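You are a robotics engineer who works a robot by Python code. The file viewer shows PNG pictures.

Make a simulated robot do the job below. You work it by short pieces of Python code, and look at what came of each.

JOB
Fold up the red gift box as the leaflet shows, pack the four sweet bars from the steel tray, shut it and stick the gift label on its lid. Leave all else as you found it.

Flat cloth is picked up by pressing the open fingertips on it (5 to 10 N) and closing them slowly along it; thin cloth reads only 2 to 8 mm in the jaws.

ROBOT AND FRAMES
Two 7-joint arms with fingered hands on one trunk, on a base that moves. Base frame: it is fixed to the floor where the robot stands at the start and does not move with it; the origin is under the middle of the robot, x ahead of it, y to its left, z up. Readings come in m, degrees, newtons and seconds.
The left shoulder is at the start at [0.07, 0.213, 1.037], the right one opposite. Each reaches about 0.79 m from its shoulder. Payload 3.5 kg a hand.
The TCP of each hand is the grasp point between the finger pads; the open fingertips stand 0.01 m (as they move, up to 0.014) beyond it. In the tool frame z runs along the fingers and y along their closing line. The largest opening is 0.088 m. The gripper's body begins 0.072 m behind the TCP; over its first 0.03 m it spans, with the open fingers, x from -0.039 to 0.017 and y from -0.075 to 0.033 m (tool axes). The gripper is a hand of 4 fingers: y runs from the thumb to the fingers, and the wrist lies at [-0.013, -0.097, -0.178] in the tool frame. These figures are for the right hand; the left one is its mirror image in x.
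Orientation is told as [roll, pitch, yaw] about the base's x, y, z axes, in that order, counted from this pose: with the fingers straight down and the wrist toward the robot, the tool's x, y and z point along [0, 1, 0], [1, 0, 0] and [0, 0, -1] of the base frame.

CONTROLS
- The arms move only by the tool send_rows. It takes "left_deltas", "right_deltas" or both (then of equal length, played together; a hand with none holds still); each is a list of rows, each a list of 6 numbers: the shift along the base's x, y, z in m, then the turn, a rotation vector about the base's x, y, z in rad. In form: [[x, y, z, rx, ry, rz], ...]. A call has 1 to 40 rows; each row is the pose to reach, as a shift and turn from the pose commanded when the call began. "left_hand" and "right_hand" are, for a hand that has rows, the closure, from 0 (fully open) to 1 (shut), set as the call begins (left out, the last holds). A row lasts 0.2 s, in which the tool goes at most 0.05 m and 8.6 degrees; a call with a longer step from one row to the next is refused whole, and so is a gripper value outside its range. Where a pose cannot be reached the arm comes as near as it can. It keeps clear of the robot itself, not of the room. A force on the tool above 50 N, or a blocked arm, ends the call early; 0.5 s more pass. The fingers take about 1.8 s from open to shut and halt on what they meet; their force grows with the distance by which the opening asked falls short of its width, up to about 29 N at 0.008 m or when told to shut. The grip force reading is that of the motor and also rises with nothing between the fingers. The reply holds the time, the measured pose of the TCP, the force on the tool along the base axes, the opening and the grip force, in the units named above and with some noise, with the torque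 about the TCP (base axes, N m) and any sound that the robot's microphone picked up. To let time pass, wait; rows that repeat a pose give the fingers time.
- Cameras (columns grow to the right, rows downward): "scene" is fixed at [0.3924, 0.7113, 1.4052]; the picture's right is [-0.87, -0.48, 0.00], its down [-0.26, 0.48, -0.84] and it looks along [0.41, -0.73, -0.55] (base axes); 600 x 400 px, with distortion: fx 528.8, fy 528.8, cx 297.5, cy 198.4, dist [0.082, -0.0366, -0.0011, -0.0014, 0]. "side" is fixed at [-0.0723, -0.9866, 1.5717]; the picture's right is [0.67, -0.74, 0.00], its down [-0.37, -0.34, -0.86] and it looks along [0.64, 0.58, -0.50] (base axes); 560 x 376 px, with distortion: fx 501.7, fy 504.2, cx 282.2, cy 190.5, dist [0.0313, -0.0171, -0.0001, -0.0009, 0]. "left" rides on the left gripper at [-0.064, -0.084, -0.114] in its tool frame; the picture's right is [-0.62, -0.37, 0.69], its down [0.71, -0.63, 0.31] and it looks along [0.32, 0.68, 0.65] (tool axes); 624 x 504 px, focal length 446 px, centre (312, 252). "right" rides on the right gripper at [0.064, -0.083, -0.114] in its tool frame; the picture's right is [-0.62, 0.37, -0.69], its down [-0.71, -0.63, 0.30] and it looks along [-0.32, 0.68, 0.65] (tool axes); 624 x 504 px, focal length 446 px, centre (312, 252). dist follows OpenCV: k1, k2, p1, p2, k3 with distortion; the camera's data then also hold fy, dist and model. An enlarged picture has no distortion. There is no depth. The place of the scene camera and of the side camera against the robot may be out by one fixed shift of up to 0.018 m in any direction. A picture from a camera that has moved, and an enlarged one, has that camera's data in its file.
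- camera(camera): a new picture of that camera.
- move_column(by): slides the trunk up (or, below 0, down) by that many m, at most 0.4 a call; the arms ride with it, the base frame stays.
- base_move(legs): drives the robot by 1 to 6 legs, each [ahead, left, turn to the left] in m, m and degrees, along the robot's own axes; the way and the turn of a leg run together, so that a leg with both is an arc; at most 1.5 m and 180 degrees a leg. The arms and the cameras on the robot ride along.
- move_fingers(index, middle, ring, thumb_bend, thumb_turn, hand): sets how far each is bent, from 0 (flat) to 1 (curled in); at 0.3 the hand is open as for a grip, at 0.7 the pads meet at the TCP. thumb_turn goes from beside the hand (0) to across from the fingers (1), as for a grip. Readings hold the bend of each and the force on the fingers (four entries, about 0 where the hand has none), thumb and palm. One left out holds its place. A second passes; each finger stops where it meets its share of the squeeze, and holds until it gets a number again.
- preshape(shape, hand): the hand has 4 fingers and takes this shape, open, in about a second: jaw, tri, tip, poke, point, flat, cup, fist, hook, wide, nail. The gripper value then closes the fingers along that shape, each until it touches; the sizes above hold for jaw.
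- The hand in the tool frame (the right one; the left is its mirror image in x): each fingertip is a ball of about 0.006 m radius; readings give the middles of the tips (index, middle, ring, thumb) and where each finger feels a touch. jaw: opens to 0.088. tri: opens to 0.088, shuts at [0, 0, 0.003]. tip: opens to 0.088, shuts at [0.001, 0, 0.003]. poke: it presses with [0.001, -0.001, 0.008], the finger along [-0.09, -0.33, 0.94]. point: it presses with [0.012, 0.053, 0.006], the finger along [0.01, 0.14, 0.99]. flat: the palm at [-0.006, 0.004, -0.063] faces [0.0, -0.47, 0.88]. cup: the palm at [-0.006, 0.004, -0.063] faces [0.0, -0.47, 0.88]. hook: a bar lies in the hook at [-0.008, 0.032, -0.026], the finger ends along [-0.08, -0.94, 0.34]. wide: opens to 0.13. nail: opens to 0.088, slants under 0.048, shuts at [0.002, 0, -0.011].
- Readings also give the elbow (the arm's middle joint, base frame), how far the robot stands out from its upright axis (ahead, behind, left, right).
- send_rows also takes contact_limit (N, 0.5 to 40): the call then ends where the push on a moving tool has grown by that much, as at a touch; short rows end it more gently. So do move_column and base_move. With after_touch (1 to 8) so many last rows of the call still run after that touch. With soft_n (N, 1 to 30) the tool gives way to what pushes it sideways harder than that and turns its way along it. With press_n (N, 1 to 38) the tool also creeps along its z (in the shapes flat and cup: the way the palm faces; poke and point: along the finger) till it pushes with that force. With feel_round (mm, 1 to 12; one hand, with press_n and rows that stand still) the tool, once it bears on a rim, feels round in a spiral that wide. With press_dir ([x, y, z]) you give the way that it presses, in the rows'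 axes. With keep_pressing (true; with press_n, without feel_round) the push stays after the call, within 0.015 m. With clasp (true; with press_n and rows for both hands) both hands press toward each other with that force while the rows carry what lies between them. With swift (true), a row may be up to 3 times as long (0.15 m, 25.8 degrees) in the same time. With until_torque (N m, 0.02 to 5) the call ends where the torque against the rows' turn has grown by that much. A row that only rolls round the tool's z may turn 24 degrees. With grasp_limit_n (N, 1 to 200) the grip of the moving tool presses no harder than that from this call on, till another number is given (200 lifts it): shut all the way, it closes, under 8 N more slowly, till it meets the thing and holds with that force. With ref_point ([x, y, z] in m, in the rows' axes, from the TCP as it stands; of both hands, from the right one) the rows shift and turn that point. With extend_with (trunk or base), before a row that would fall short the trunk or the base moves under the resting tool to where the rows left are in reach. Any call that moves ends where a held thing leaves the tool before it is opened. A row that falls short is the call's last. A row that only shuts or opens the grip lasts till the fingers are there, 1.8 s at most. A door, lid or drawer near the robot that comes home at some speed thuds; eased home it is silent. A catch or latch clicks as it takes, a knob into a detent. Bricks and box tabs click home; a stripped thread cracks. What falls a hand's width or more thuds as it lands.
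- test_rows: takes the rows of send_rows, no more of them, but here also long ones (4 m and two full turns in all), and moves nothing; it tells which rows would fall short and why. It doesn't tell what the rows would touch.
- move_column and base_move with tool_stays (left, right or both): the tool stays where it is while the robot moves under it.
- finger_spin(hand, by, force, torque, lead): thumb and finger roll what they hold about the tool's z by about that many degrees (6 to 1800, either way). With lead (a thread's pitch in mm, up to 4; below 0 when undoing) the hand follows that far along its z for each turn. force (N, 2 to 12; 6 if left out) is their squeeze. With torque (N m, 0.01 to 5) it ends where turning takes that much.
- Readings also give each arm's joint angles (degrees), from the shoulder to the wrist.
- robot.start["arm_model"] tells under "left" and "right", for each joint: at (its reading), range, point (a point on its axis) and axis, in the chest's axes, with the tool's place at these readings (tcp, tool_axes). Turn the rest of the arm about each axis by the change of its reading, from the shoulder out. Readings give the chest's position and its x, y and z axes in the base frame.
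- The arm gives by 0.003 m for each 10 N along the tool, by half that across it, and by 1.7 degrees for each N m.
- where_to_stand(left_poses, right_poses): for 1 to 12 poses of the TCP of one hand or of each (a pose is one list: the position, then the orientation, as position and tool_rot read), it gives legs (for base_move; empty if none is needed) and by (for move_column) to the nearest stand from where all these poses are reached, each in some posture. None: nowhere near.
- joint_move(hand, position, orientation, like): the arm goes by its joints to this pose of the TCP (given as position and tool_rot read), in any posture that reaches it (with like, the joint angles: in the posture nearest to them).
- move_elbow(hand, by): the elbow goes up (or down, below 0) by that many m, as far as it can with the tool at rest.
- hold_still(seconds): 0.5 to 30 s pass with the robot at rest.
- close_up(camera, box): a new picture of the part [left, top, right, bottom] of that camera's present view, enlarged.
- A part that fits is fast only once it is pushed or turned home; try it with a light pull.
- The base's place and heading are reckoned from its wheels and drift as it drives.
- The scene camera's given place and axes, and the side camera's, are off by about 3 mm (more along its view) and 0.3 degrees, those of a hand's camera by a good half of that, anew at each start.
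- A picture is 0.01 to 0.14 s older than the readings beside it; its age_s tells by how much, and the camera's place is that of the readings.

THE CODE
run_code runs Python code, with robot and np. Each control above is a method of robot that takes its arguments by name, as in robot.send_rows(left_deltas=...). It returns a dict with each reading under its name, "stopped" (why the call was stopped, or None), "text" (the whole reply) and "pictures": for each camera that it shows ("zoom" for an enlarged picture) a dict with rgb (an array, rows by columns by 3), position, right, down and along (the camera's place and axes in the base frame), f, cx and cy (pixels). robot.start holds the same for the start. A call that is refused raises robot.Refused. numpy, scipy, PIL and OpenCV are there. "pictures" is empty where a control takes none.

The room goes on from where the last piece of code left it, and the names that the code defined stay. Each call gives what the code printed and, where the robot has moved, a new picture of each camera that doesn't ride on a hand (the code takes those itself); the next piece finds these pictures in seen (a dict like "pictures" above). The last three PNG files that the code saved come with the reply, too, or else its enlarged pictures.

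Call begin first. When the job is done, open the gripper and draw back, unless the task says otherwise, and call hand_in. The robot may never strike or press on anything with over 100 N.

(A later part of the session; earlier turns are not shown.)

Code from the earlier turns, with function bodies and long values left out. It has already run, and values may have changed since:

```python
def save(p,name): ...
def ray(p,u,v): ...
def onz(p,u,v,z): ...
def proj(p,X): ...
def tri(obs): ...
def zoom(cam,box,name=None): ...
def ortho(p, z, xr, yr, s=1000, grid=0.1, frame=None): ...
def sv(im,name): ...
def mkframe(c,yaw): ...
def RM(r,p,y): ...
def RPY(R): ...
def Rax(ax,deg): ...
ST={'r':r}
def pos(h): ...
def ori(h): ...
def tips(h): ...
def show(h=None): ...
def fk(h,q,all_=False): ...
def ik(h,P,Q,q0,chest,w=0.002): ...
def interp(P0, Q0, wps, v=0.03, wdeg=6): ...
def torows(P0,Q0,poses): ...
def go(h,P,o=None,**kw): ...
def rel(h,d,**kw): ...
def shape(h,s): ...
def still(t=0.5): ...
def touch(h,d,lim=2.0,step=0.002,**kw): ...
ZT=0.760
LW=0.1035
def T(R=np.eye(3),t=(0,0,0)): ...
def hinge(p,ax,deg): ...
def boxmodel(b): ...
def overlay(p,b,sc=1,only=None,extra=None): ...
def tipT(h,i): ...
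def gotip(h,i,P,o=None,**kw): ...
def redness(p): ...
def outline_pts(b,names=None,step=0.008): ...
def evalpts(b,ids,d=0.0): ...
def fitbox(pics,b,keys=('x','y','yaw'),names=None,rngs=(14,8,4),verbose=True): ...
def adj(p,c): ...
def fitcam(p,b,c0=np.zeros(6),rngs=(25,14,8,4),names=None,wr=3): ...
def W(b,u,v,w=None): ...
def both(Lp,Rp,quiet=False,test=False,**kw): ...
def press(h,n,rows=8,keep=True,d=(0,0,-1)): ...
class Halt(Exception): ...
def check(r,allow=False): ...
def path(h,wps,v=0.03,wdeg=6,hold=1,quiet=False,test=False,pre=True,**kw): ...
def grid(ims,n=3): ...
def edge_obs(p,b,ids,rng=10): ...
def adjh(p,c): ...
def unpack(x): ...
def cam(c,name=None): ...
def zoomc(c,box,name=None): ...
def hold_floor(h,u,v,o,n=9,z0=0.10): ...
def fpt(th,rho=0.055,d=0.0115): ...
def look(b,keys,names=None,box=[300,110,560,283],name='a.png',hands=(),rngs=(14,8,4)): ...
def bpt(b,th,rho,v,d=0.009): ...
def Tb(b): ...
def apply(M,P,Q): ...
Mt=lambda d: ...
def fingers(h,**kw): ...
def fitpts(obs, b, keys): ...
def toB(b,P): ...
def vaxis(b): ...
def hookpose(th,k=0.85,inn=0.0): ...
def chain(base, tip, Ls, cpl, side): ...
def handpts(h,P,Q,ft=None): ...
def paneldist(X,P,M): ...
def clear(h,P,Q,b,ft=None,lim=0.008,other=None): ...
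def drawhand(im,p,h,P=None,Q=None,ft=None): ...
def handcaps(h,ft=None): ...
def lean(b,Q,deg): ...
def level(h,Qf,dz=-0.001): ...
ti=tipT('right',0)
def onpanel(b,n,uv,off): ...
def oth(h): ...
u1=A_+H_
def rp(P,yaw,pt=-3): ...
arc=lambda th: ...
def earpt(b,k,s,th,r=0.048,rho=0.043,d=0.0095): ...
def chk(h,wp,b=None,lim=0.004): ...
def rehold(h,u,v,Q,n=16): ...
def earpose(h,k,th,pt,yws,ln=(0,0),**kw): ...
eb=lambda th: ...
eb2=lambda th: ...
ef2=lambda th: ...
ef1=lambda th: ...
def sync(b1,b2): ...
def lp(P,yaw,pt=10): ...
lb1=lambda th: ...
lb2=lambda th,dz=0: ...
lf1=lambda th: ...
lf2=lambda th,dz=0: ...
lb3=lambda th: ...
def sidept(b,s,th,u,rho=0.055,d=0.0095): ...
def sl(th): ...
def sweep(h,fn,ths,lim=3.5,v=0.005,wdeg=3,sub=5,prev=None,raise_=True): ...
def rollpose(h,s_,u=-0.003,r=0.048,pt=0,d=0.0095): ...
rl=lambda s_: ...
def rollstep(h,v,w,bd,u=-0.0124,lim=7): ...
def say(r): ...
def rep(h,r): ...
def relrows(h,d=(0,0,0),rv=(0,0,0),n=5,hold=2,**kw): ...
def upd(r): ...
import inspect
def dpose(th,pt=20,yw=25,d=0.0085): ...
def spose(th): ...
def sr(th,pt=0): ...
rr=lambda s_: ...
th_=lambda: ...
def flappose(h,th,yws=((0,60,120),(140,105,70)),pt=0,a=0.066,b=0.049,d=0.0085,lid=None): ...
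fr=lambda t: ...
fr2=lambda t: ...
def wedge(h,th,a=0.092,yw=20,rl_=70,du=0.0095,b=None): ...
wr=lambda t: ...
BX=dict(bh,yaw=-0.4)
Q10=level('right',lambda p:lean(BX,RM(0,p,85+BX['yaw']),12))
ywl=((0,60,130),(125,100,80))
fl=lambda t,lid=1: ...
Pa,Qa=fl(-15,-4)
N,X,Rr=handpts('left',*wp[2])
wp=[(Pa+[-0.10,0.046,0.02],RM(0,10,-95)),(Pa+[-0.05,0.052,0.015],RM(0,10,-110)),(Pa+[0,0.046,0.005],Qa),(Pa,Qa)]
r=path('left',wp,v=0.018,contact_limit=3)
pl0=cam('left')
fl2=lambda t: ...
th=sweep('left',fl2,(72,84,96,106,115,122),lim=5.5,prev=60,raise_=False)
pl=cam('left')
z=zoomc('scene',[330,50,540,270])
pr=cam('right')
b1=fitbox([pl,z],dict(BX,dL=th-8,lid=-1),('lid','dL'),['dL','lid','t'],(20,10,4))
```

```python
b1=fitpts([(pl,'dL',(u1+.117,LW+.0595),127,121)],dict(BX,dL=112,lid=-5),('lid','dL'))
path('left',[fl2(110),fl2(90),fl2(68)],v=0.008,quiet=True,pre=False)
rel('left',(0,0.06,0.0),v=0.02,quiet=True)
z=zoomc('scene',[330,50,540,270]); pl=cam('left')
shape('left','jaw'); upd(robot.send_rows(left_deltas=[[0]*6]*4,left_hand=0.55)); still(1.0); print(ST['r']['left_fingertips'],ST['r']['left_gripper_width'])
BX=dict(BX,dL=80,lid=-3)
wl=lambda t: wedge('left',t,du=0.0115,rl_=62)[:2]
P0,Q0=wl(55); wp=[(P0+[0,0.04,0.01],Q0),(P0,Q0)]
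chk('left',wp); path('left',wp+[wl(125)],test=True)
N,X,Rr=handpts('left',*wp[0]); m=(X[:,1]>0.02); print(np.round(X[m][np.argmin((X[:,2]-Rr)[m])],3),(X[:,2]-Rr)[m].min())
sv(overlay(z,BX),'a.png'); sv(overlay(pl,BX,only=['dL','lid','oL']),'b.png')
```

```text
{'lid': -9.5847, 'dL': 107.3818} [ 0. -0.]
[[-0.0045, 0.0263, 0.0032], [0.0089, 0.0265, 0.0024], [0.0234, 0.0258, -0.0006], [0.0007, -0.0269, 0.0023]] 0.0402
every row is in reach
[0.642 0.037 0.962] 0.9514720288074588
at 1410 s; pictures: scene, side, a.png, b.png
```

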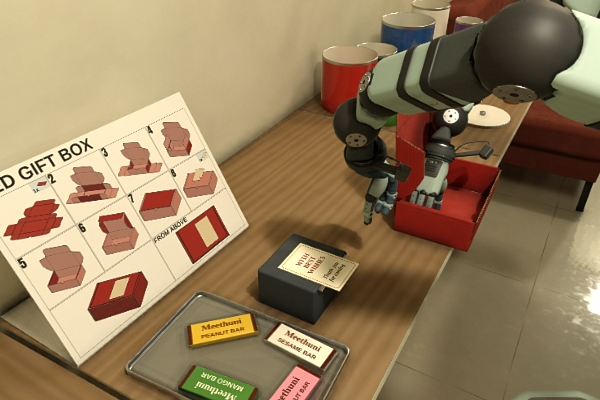

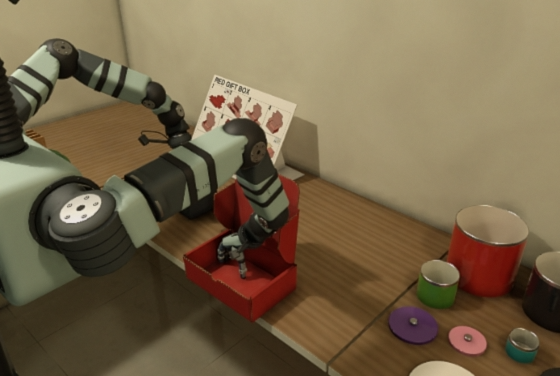

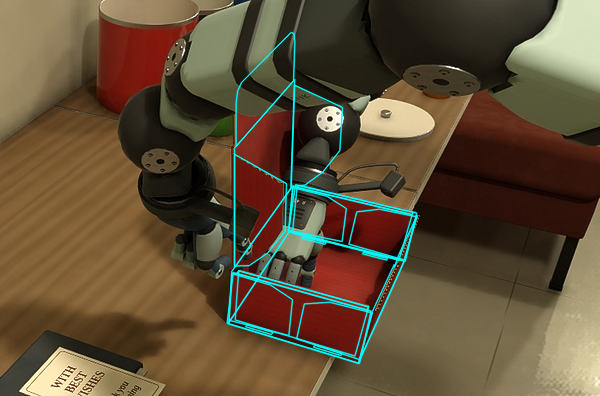

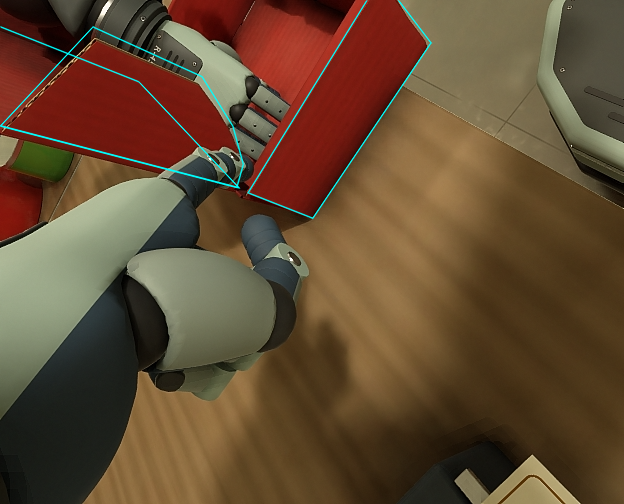

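```python
r=path('left',wp,v=0.015,wdeg=5,contact_limit=3); print(ST['r']['left_elbow']); assert not r['stopped']
pl=cam('left'); b0=fitbox([pl],dict(BX,dL=76),('lid','dL'),['lid','dL','t'],(14,8,4))
sv(overlay(pl,b0,only=['lid','dL','t','oL','iL']),'a.png')
```

```text
left p [0.6477, -0.1351, 0.9258] rot [-64.1, 5.8, -20.7] F [0.3, 0.0, 0.4] w 0.0402 ff [0.0, 0.1, 0.1, 0.0, 0.0, 0.0] q [79, 46, 82, 93, 13, -20, -31]
left joints allow a turn about the tool's z of: [80.0, -100.0]
[0.4198, 0.2409, 1.1059]
fit {'lid': -4.9498, 'dL': 74.8259} n [20] med 0.64
at 1417 s; pictures: scene, side, a.png
```

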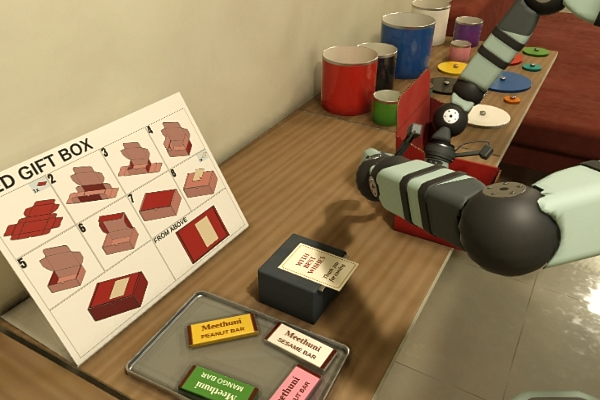

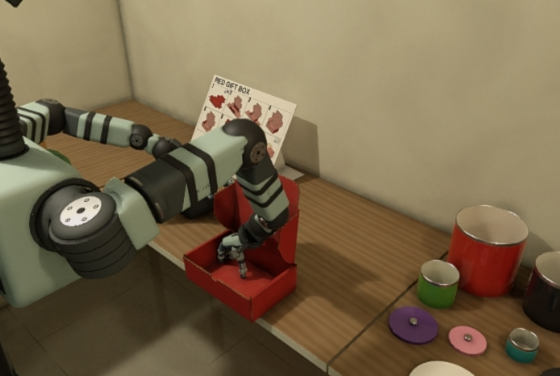

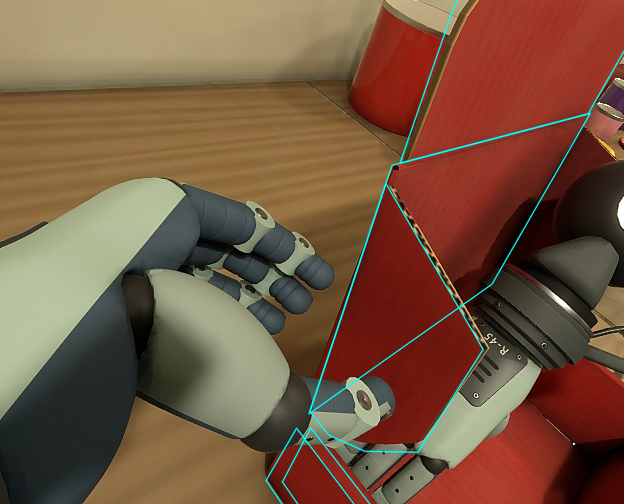

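```python
BX=dict(BX,lid=-4.5,dL=75)
th=sweep('left',wl,(66,80,94,108,120),lim=6,prev=55,raise_=False)
pl1=cam('left'); b1=fitbox([pl1],dict(BX,dL=116),('lid','dL'),['lid','dL','t'],(16,8,4)); print(ST['r']['left_finger forces'])
path('left',[wl(100),wl(60)],v=0.006,quiet=True,pre=False); still(1.0)
pl=cam('left'); b2=fitbox([pl],dict(BX,dL=87),('lid','dL'),['lid','dL','t'],(10,6,3))
sv(np.hstack([overlay(pl1,b1,only=['lid','dL','t']),overlay(pl,b2,only=['lid','dL','t','oL','iL'])]),'a.png')
```

```text
66:0.2 80:0.3 94:0.8 108:0.9 120:1.9
fit {'lid': -3.5153, 'dL': 124.8016} n [11] med 0.48
[0.0, 0.0, 0.0, 0.0, 1.9, 0.0]
fit {'lid': -5.9813, 'dL': 85.3161} n [12] med 0.76
at 1426 s; pictures: scene, side, a.png
```

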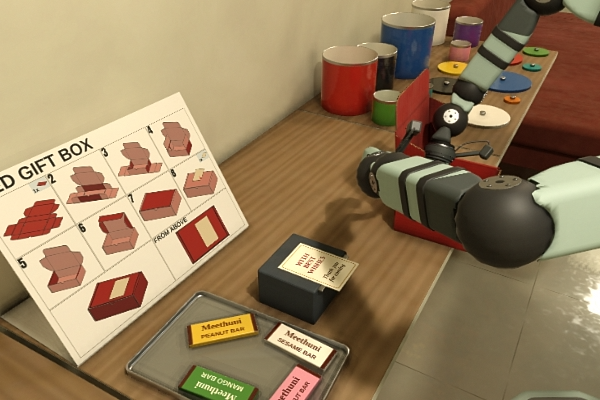

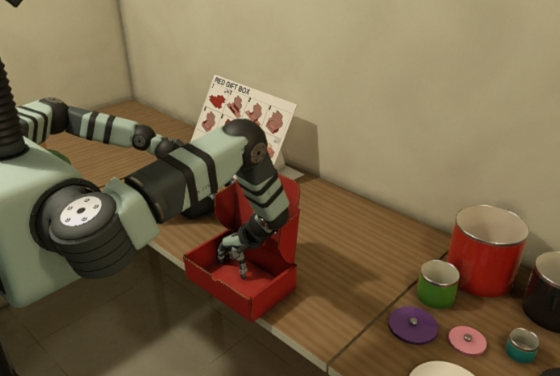

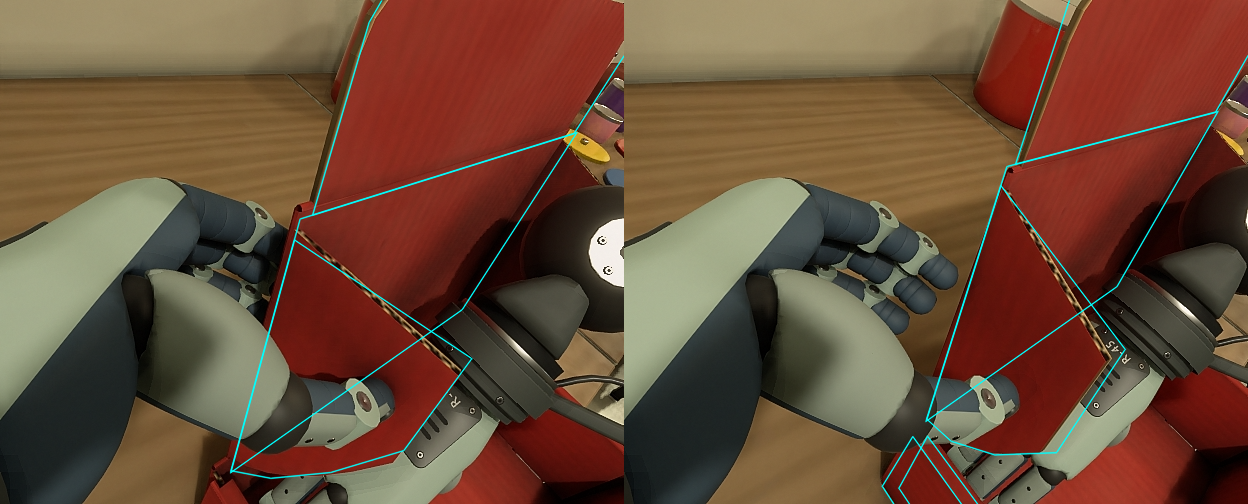

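```python
za=zoomc('left',[330,150,560,336]); zb=zoomc('left',[330,300,560,486])
sv(np.hstack([za['rgb'],zb['rgb']]),'a.png')
fitpts([(pl,'dL',(u1+.117,LW+.0595),486,357),(pl,'dL',(u1+.137,LW),384,188)],BX,('lid','dL'))
fitpts([(pl1,'dL',(u1+.117,LW+.0595),461,370),(pl1,'dL',(u1+.137,LW),300,232)],dict(BX,dL=115),('lid','dL'));
zs=zoomc('side',[190,150,330,290]); sv(overlay(zs,dict(BX,dL=82),only=['dL','dR','lid']),'b.png')
```

```text
{'lid': -5.7931, 'dL': 78.4292} [ 0.4  1.7 -6.6 -2.3]
{'lid': -5.0023, 'dL': 116.4334} [  3.2   0.1 -14.3   0. ]
at 1426 s; pictures: a.png, b.png
```

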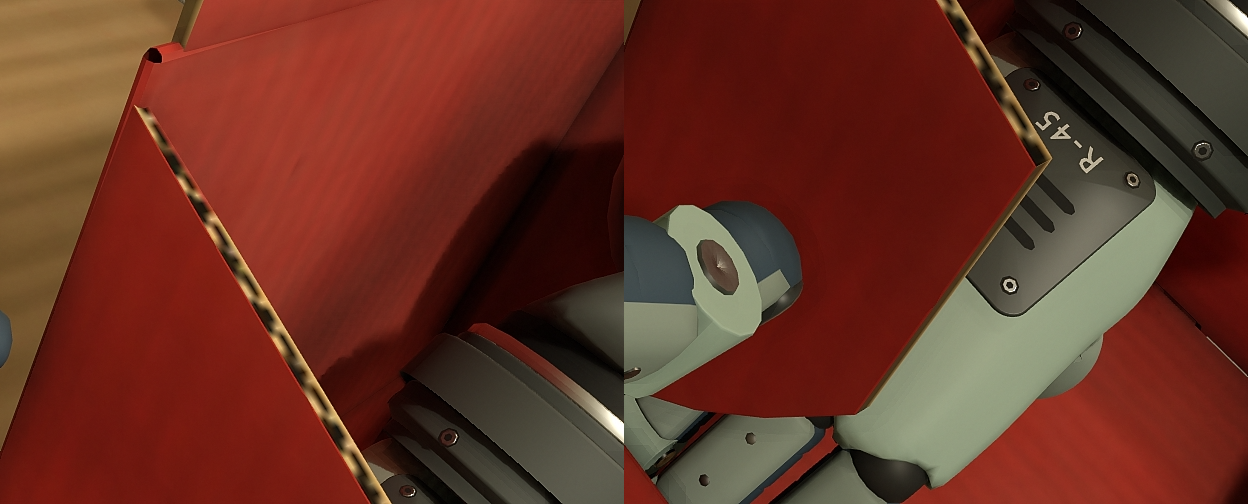

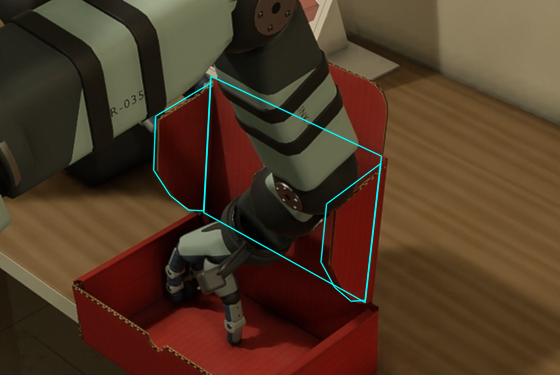

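```python
print(' '.join(s for s in clear('right',pos('right'),ori('right'),dict(BX,dL=132),lim=0.02).split() if 'dL' in s))
th=sweep('left',wl,(80,100,115,125,133),lim=6,prev=60,raise_=False)
pl1=cam('left'); print(ST['r']['left_finger forces'])
path('left',[wl(100),wl(60)],v=0.006,quiet=True,pre=False); still(1.0)
pl=cam('left')
sv(np.hstack([overlay(pl1,dict(BX,dL=128),only=['lid','dL','t']),overlay(pl,dict(BX,dL=88,lid=-5.5),only=['lid','dL','t','oL','iL'])]),'a.png')
```

```text
80:0.1 100:1.0 115:1.5 125:1.9 133:2.1
[0.0, 0.0, 0.0, 0.0, 2.1, 0.0]
at 1435 s; pictures: scene, side, a.png
```

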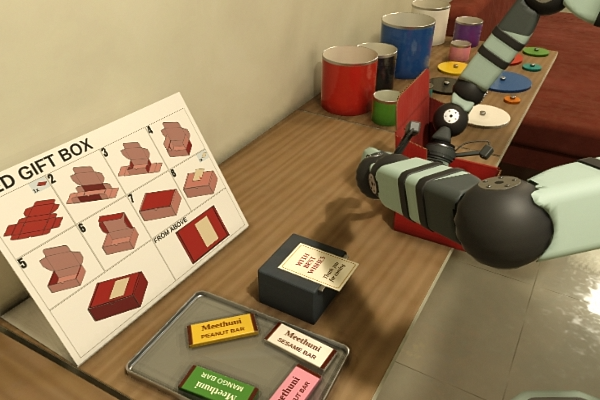

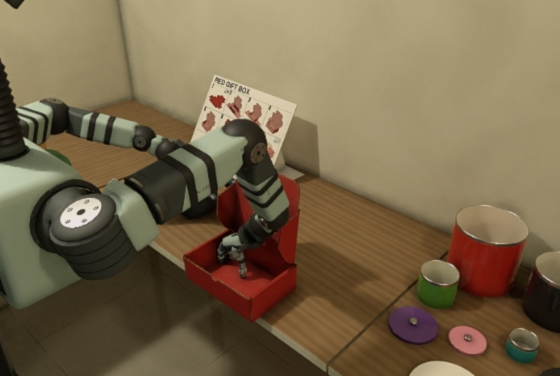

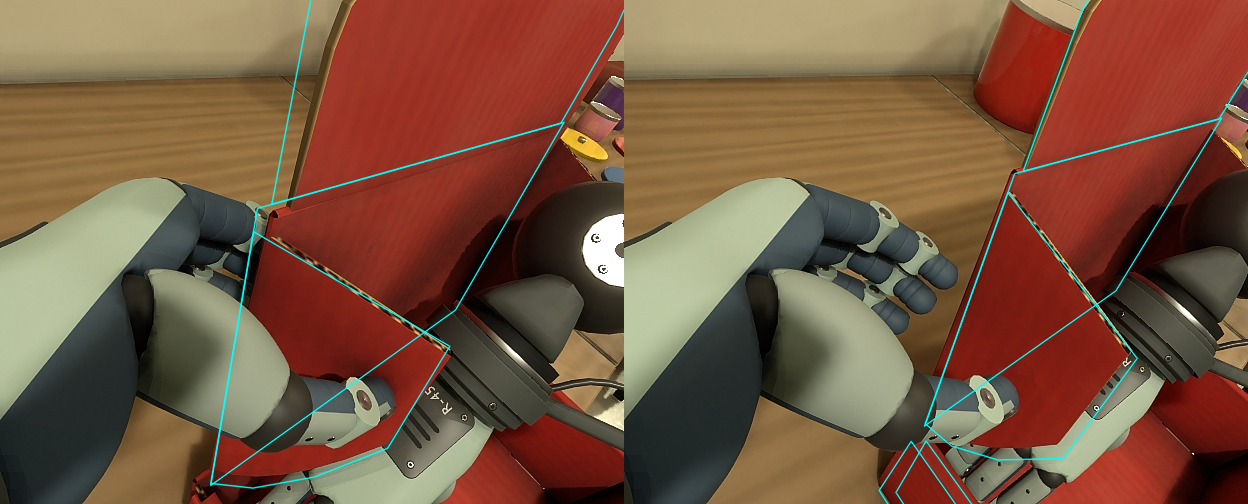

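```python
BX=dict(BX,dL=88,lid=-5)
wp=[(pos('left')+[0,0.06,0.01],None),(np.array([0.54,-0.02,0.93]),RM(0,0,-50))]
chk('left',wp,lim=0.006); path('left',wp,v=0.02,wdeg=6,contact_limit=4)
rel('right',(0,-0.002,0.016),v=0.005,quiet=True)
wp=[(W(BX,0.015,0.03,0.03),Q10),(W(BX,-0.015,0.02,0.07),Q10),(W(BX,-0.035,0.0,0.13),Q10)]
chk('right',wp,lim=0.004); path('right',wp,v=0.012,wdeg=4,contact_limit=3)
upd(robot.send_rows(right_deltas=[[0]*6]*3,right_hand=0))
go('right',W(BX,-0.06,-0.16,0.14),(0,0,45),v=0.025)
z=zoomc('scene',[370,55,520,255]); zs=zoomc('side',[170,160,330,320]); pl=cam('left'); pr=cam('right')
sv(overlay(z,BX,only=['dL','dR','lid','oL','oR']),'a.png'); sv(overlay(zs,BX,only=['dL','dR','lid','oL','oR']),'c.png'); sv(np.hstack([overlay(p,BX,only=['dL','dR','lid','oL','oR']) for p in (pl,pr)]),'b.png')
```

```text
left p [0.5389, -0.0203, 0.93] rot [0.1, 0.0, -49.8] F [-0.4, -0.7, 0.1] w 0.0398 ff [0.0, 0.0, 0.1, 0.0, 0.0, 0.0] q [109, 61, 70, 132, 46, 9, -71]
left joints allow a turn about the tool's z of: [150.0, -250.0]
[ 0.59  -0.231  0.783] wrist-dR:-3
right p [0.5357, -0.2651, 0.8905] rot [-12.1, -0.5, 84.5] F [-0.6, -0.2, 0.0] w 0.0715 ff [0.0, 0.1, 0.0, 0.0, 0.1, 0.0] q [134, 4, -4, 127, -38, 4, -93]
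right joints allow a turn about the tool's z of: [50.0, -80.0]
right p [0.5085, -0.4268, 0.8998] rot [0.2, 0.0, 45.2] F [-0.2, 0.7, -0.5] w 0.0853 ff [0.1, 0.0, 0.0, 0.0, 0.0, 0.0] q [143, 23, -29, 132, -38, 1, -80]
right joints allow a turn about the tool's z of: [40.0, -140.0]
at 1454 s; pictures: scene, side, a.png, c.png, b.png
```

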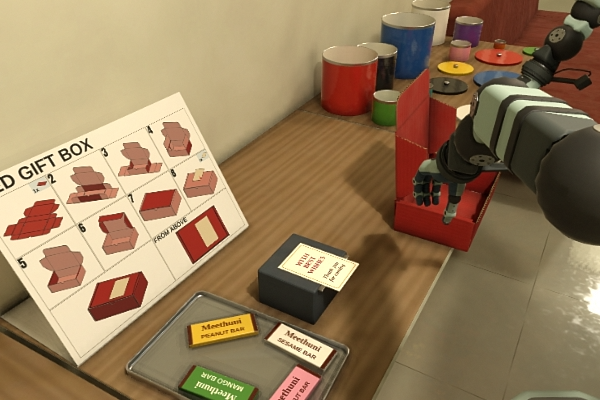

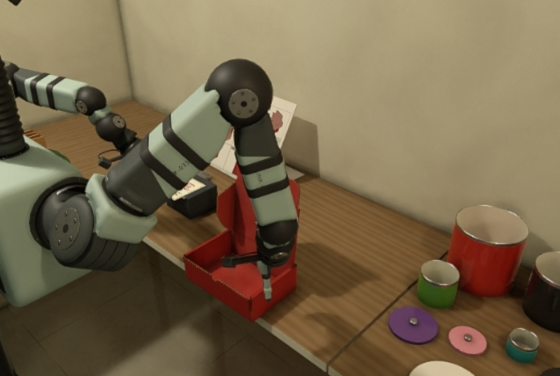

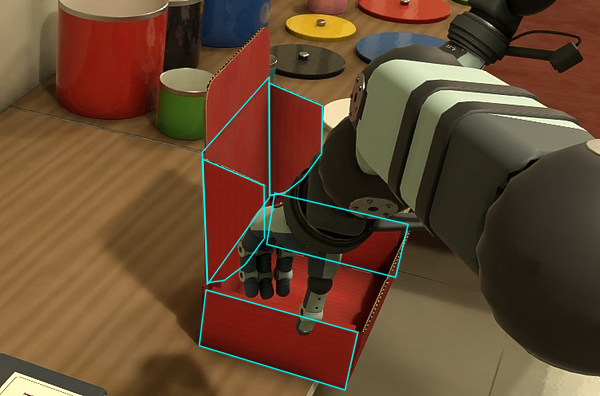

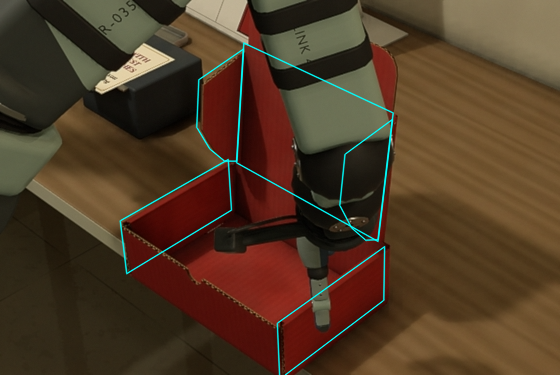

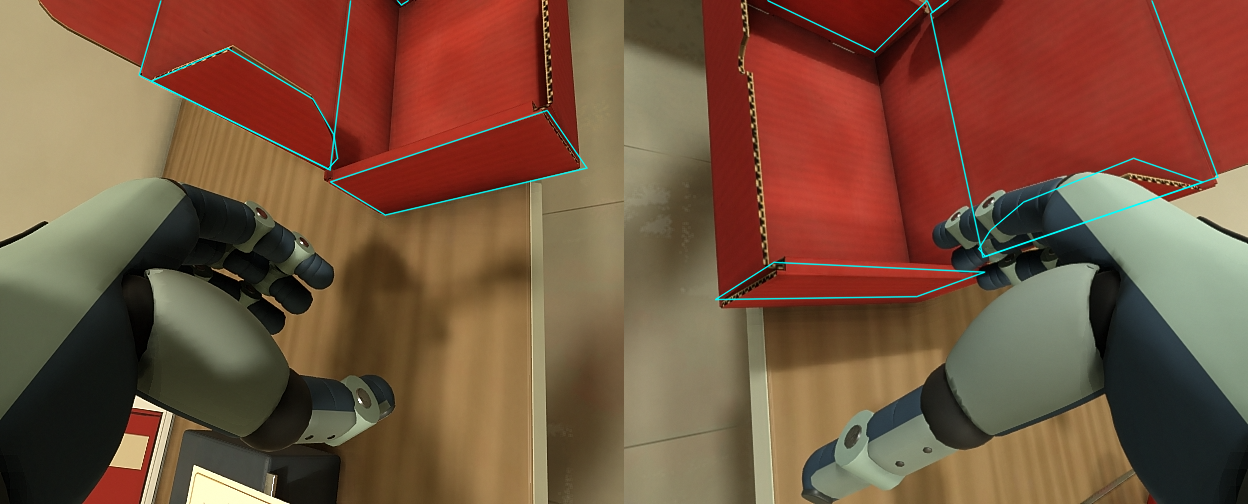

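```python
BX=dict(BX,dL=89,dR=90,lid=-5)
b2=fitbox([pl,pr],BX,('x','y','yaw'),['oL','oR','f','floor'],(10,6,3)); BX=b2
fingers('left',index=0,middle=1,ring=1,thumb_bend=1,thumb_turn=1); fingers('right',index=0,middle=1,ring=1,thumb_bend=1,thumb_turn=1); still(1.5)
def ip(h,P,yaw,pt=5):
    Q=RM(0,pt,yaw); return np.array(P)-Q@(ti*([-1,1,1] if h=='left' else [1,1,1])),Q
wL=[ip('left',W(BX,-0.07,0.16,0.10),-45,10),ip('left',W(BX,-0.10,0.15,0.05),-40,8),ip('left',W(BX,-0.097,0.085,0.032),-35,8)]
wR=[ip('right',W(BX,-0.07,-0.16,0.10),45,10),ip('right',W(BX,-0.10,-0.15,0.05),40,8),ip('right',W(BX,-0.097,-0.085,0.032),35,8)]
chk('left',wL,lim=0.006); chk('right',wR,lim=0.006)
path('left',wL,test=True); path('right',wR,test=True)
```

```text
fit {'x': 0.5718, 'y': -0.2716, 'yaw': -1.0192} n [29, 65] med 0.69
every row is in reach
every row is in reach
at 1459 s; pictures: scene, side
```

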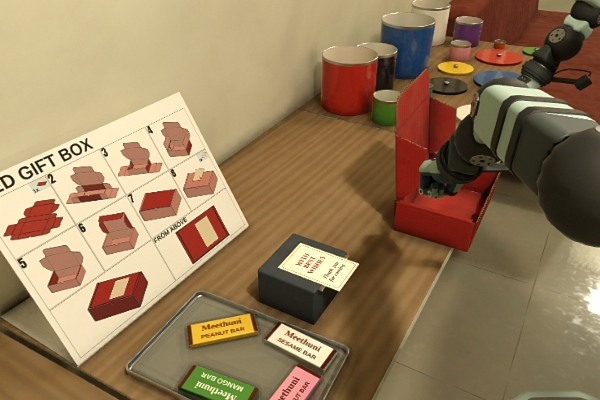

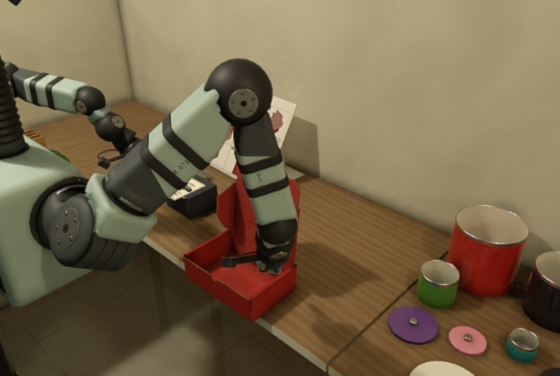

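```python
print(clear('left',*wL[-1],BX,other=handpts('right',*wR[-1])))
r=path('left',wL,v=0.02,contact_limit=3); assert not r['stopped']
r=path('right',wR,v=0.02,contact_limit=3); assert not r['stopped']
xt=0.63-0.0738-0.0015-0.0065   # tip x when the box centre is at 0.63
yl,yr=tips('left')[0][1],tips('right')[0][1]; zt=ZT+0.032
Lp=interp(pos('left'),ori('left'),[ip('left',(xt,yl,zt),-35,8)],0.003,3); Rp=interp(pos('right'),ori('right'),[ip('right',(xt,yr,zt),35,8)],0.003,3)
n=max(len(Lp),len(Rp)); Lp+=Lp[-1:]*(n-len(Lp)+1); Rp+=Rp[-1:]*(n-len(Rp)+1)
print(n,clear('left',*Lp[-1],dict(BX,x=0.63,yaw=0)))
r=both(Lp,Rp,contact_limit=4)
BX=dict(BX,x=0.63,yaw=0)
pl=cam('left'); pr=cam('right'); z=zoomc('scene',[340,55,520,255])
sv(overlay(z,BX),'a.png'); sv(np.hstack([overlay(p,BX) for p in (pl,pr)]),'b.png')
```

```text
left p [0.4127, -0.1304, 0.7846] rot [-0.2, 7.8, -35.2] F [0.0, -0.6, -0.2] w 0.0359 ff [0.0, 0.0, 0.0, 0.1, 0.1, 0.0] q [83, 17, 65, 136, 70, 53, -11]
left joints allow a turn about the tool's z of: [0.0, 0.0]
right p [0.4117, -0.4101, 0.7832] rot [0.1, 8.0, 34.9] F [0.6, 0.1, -0.7] w 0.0363 ff [0.0, 0.0, 0.0, 0.0, 0.0, 0.0] q [118, 36, -19, 141, -36, 31, -93]
right joints allow a turn about the tool's z of: [10.0, -150.0]
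25 indextip-f:-2 index-f:6
left p [0.4863, -0.1294, 0.7832] rot [0.2, 8.1, -35.1] F [-0.1, 1.0, -0.1] w 0.0362 ff [0.0, 0.1, 0.0, 0.0, 0.0, 0.1] q [84, 25, 68, 124, 54, 43, -37]
right p [0.4845, -0.411, 0.7828] rot [-0.3, 8.0, 34.9] F [-0.5, 0.5, -0.3] w 0.0363 ff [0.0, 0.1, 0.1, 0.0, 0.0, 0.1] q [120, 25, -13, 129, -27, 24, -72]
left joints allow a turn about the tool's z of: [160.0, -80.0] | right joints allow a turn about the tool's z of: [30.0, -150.0]
at 1487 s; pictures: scene, side, a.png, b.png
```

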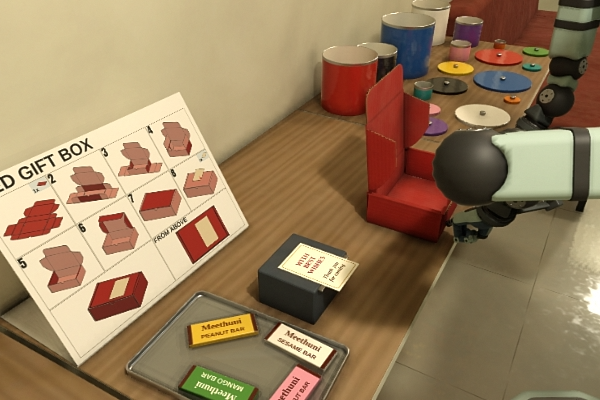

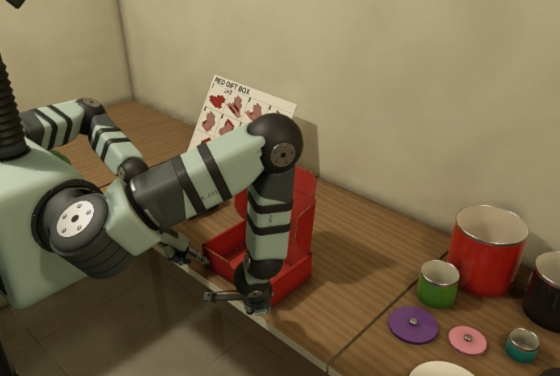

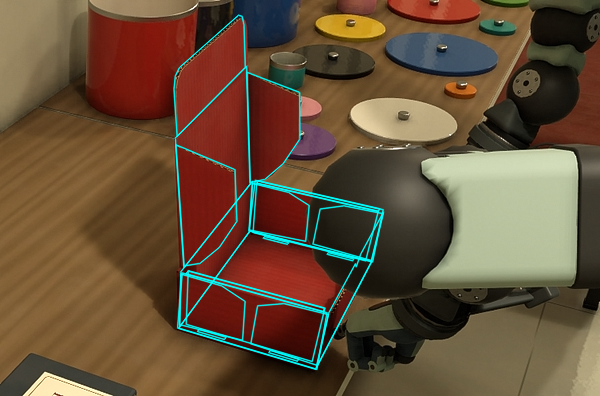

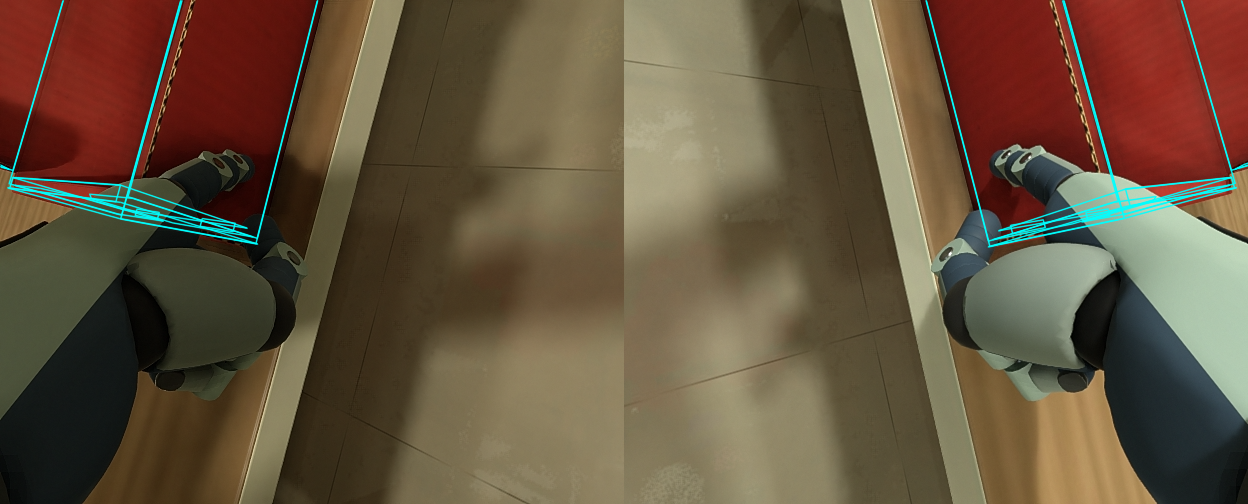

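```python
Lp=interp(pos('left'),ori('left'),[(pos('left')+[-0.02,0.0,0],None),(pos('left')+[-0.02,0.07,0.03],None),(np.array([0.50,0.03,0.93]),RM(0,15,-30))],0.015,5)
path('left',Lp,v=0.03,quiet=True)
path('right',[(pos('right')+[-0.02,0,0],None),(pos('right')+[-0.03,-0.08,0.02],None),(np.array([0.44,-0.58,0.85]),RM(0,15,35))],v=0.02)
shape('left','jaw'); upd(robot.send_rows(left_deltas=[[0]*6]*3,left_hand=0))
N,X,Rr=oth('right'); print('right max x',(X[:,0]+Rr).max())
r=upd(robot.base_move(legs=[[0,0.11,0]])); print(r['stopped'],r['robot x, y, heading'])
go('left',(0.56,0.30,0.94),(0,15,-10),v=0.03)
p1=cam('left','a.png'); zs=zoomc('scene',[110,270,380,400],'b.png')
```

```text
right p [0.44, -0.5801, 0.8505] rot [0.2, 14.9, 34.6] F [-0.5, 0.9, 0.0] w 0.0363 ff [0.1, 0.0, 0.0, 0.0, 0.0, 0.0] q [139, 31, -46, 122, -34, -7, -82]
right joints allow a turn about the tool's z of: [280.0, -150.0]
right max x 0.5097548158091237
None [0.1336, -0.0514, -0.0]
left p [0.5596, 0.2981, 0.94] rot [-0.1, 15.3, -9.8] F [-0.7, -0.8, -0.9] w 0.0877 ff [0.0, 0.1, 0.0, 0.1, 0.0, 0.0] q [117, 75, 70, 114, 73, 2, -62]
left joints allow a turn about the tool's z of: [80.0, -260.0]
at 1500 s; pictures: scene, side, a.png, b.png
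```

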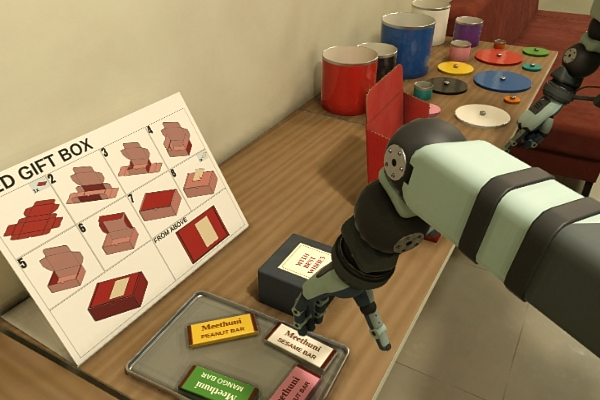

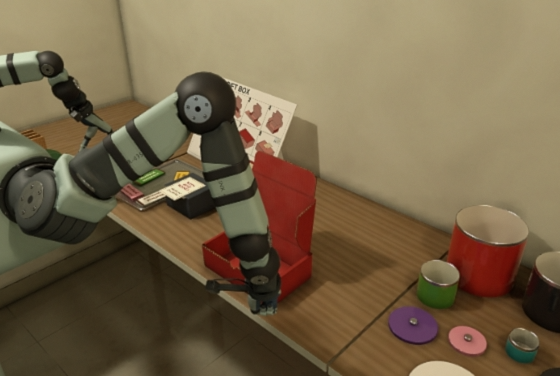

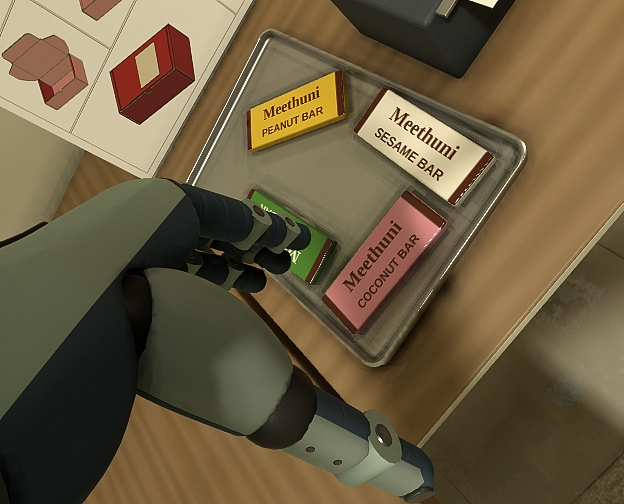

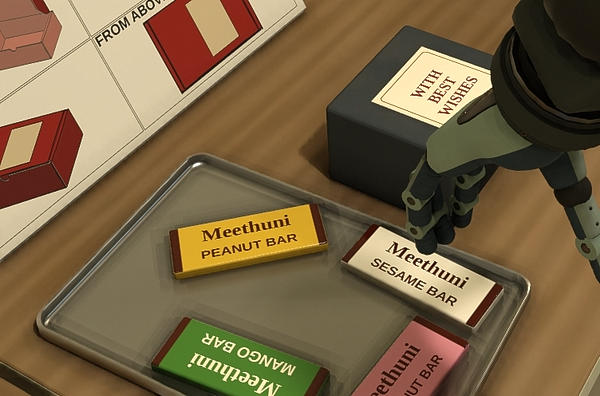

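```python
zA=zoomc('left',[210,20,550,350],'a.png')
go('left',(0.70,0.40,0.91),(0,10,-55),v=0.03)
zB=cam('left','b.png')
oA=ortho(zA,0.775,(0.55,0.92),(0.12,0.42),s=2000,grid=0.05); oB=ortho(zB,0.775,(0.55,0.92),(0.12,0.42),s=2000,grid=0.05)
sv(np.hstack([oA,oB]),'c.png'); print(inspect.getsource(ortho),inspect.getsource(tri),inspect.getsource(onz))
```

```text
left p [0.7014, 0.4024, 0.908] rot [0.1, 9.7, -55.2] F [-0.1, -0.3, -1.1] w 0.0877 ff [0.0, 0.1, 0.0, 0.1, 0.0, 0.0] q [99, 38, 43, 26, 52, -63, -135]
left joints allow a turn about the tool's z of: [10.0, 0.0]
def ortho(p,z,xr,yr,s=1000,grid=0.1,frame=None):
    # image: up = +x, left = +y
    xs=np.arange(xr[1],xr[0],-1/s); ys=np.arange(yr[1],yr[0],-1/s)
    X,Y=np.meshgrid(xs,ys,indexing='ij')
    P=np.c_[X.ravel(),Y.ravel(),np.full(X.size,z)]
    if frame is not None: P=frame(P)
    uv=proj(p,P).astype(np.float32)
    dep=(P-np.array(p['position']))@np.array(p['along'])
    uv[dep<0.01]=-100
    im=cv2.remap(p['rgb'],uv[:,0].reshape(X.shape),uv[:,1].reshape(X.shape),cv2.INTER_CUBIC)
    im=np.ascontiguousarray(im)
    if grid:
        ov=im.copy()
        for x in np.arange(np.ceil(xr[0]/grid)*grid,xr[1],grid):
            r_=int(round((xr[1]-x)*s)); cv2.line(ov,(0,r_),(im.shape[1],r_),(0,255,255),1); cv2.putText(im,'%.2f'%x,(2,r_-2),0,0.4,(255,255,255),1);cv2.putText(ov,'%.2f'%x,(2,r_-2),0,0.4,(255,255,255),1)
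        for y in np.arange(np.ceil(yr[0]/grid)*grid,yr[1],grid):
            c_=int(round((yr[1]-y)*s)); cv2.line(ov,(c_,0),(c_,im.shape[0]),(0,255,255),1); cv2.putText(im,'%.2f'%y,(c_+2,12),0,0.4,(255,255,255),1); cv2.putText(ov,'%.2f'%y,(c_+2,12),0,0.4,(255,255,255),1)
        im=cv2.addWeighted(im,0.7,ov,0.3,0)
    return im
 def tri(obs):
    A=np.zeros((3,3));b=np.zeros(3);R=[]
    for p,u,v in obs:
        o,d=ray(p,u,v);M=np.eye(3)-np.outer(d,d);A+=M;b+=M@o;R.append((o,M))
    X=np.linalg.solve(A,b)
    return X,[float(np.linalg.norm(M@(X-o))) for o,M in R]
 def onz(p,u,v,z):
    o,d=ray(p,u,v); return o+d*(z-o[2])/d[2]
at 1502 s; pictures: scene, side, a.png, b.png, c.png
```

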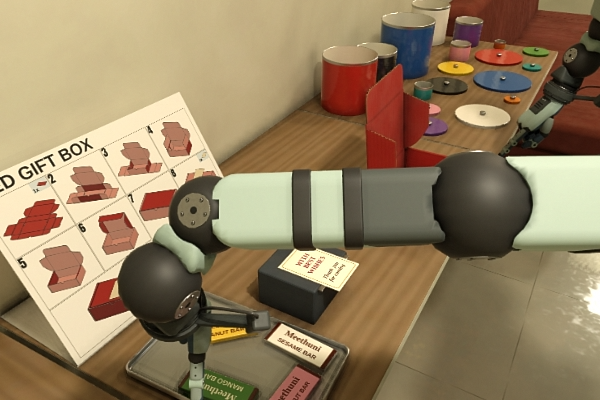

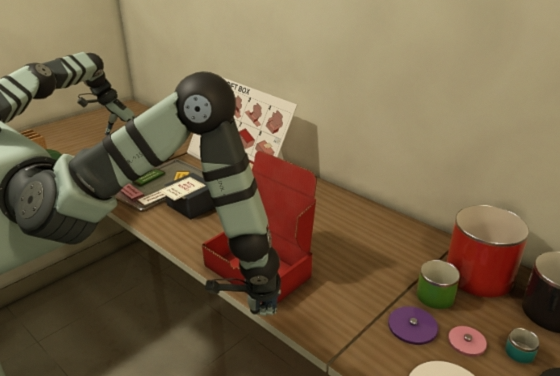

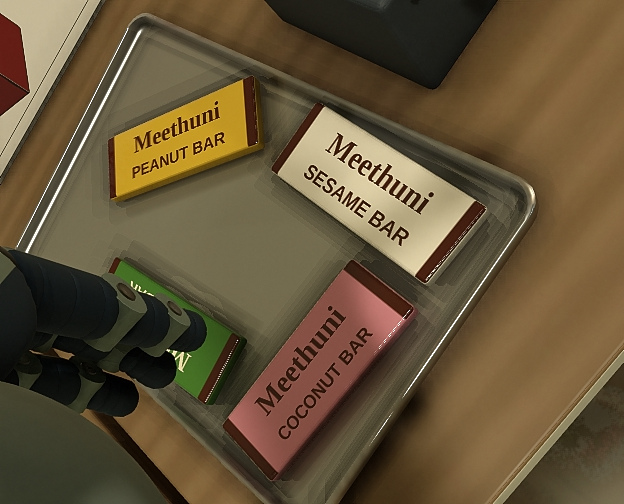

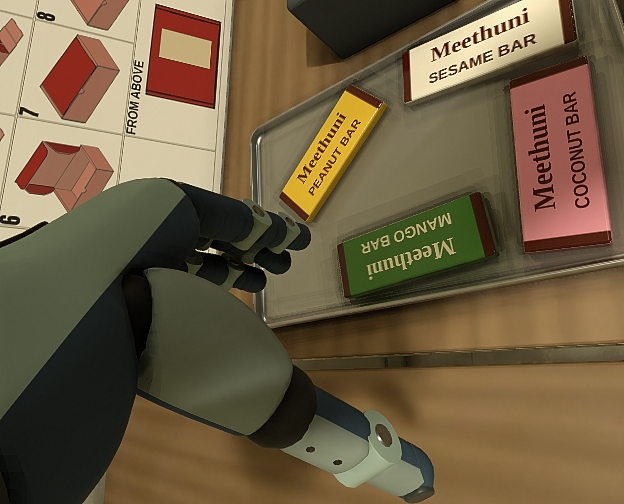

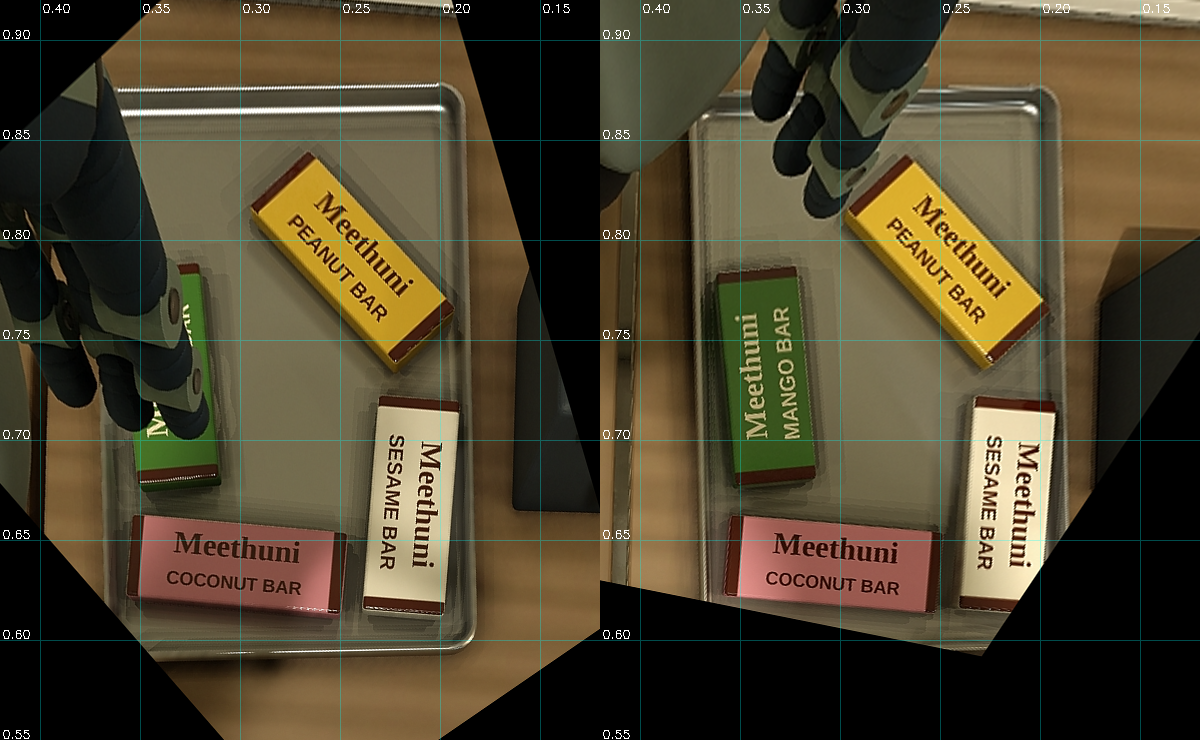

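```python
C={'Y':[((253,77),(350,85)),((258,143),(385,101)),((111,198),(307,219)),((108,139),(279,195))],
'W':[((319,102),(404,54)),((273,168),(405,101)),((423,279),(573,38))],
'P':[((352,260),(510,80)),((414,307),(589,57)),((276,478),(612,242)),((223,426),(524,253))],
'G':[((116,258),(337,244)),((239,336),(478,193)),((206,402),(486,255))]}
for k,v in C.items():
    for a,b in v:
        X,e=tri([(zA,*a),(zB,*b)]); print(k,np.round(X,4),np.round(e,4))
z1=zoomc('left',[240,70,420,215]); z2=zoomc('left',[320,180,520,341])
sv(np.hstack([z1['rgb'],z2['rgb']]),'a.png')
zs=zoomc('scene',[120,285,240,365]); zt=zoomc('side',[110,165,200,225]); sv(zs['rgb'],'b.png'); sv(zt['rgb'],'c.png')
```

```text
Y [0.7672 0.1934 0.7718] [0.0005 0.0005]
Y [0.738  0.2226 0.7739] [0.001 0.001]
Y [0.8148 0.2945 0.7751] [0.0011 0.0011]
Y [0.843  0.2657 0.7754] [0.0007 0.0007]
W [0.72   0.1899 0.771 ] [0.0007 0.0007]
W [0.7225 0.2295 0.7726] [0.0003 0.0003]
W [0.6181 0.2377 0.7734] [0.0004 0.0004]
P [0.6536 0.2473 0.773 ] [0.0001 0.0001]
P [0.6141 0.2507 0.7706] [0.0015 0.0015]
P [0.6232 0.3564 0.7694] [0.0005 0.0005]
P [0.6635 0.3543 0.7722] [0. 0.]
G [0.7869 0.3216 0.7751] [0.0004 0.0004]
G [0.6838 0.3117 0.7723] [0.0011 0.0011]
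G [0.6832 0.3514 0.7698] [0.0015 0.0015]
at 1502 s; pictures: a.png, b.png, c.png
```

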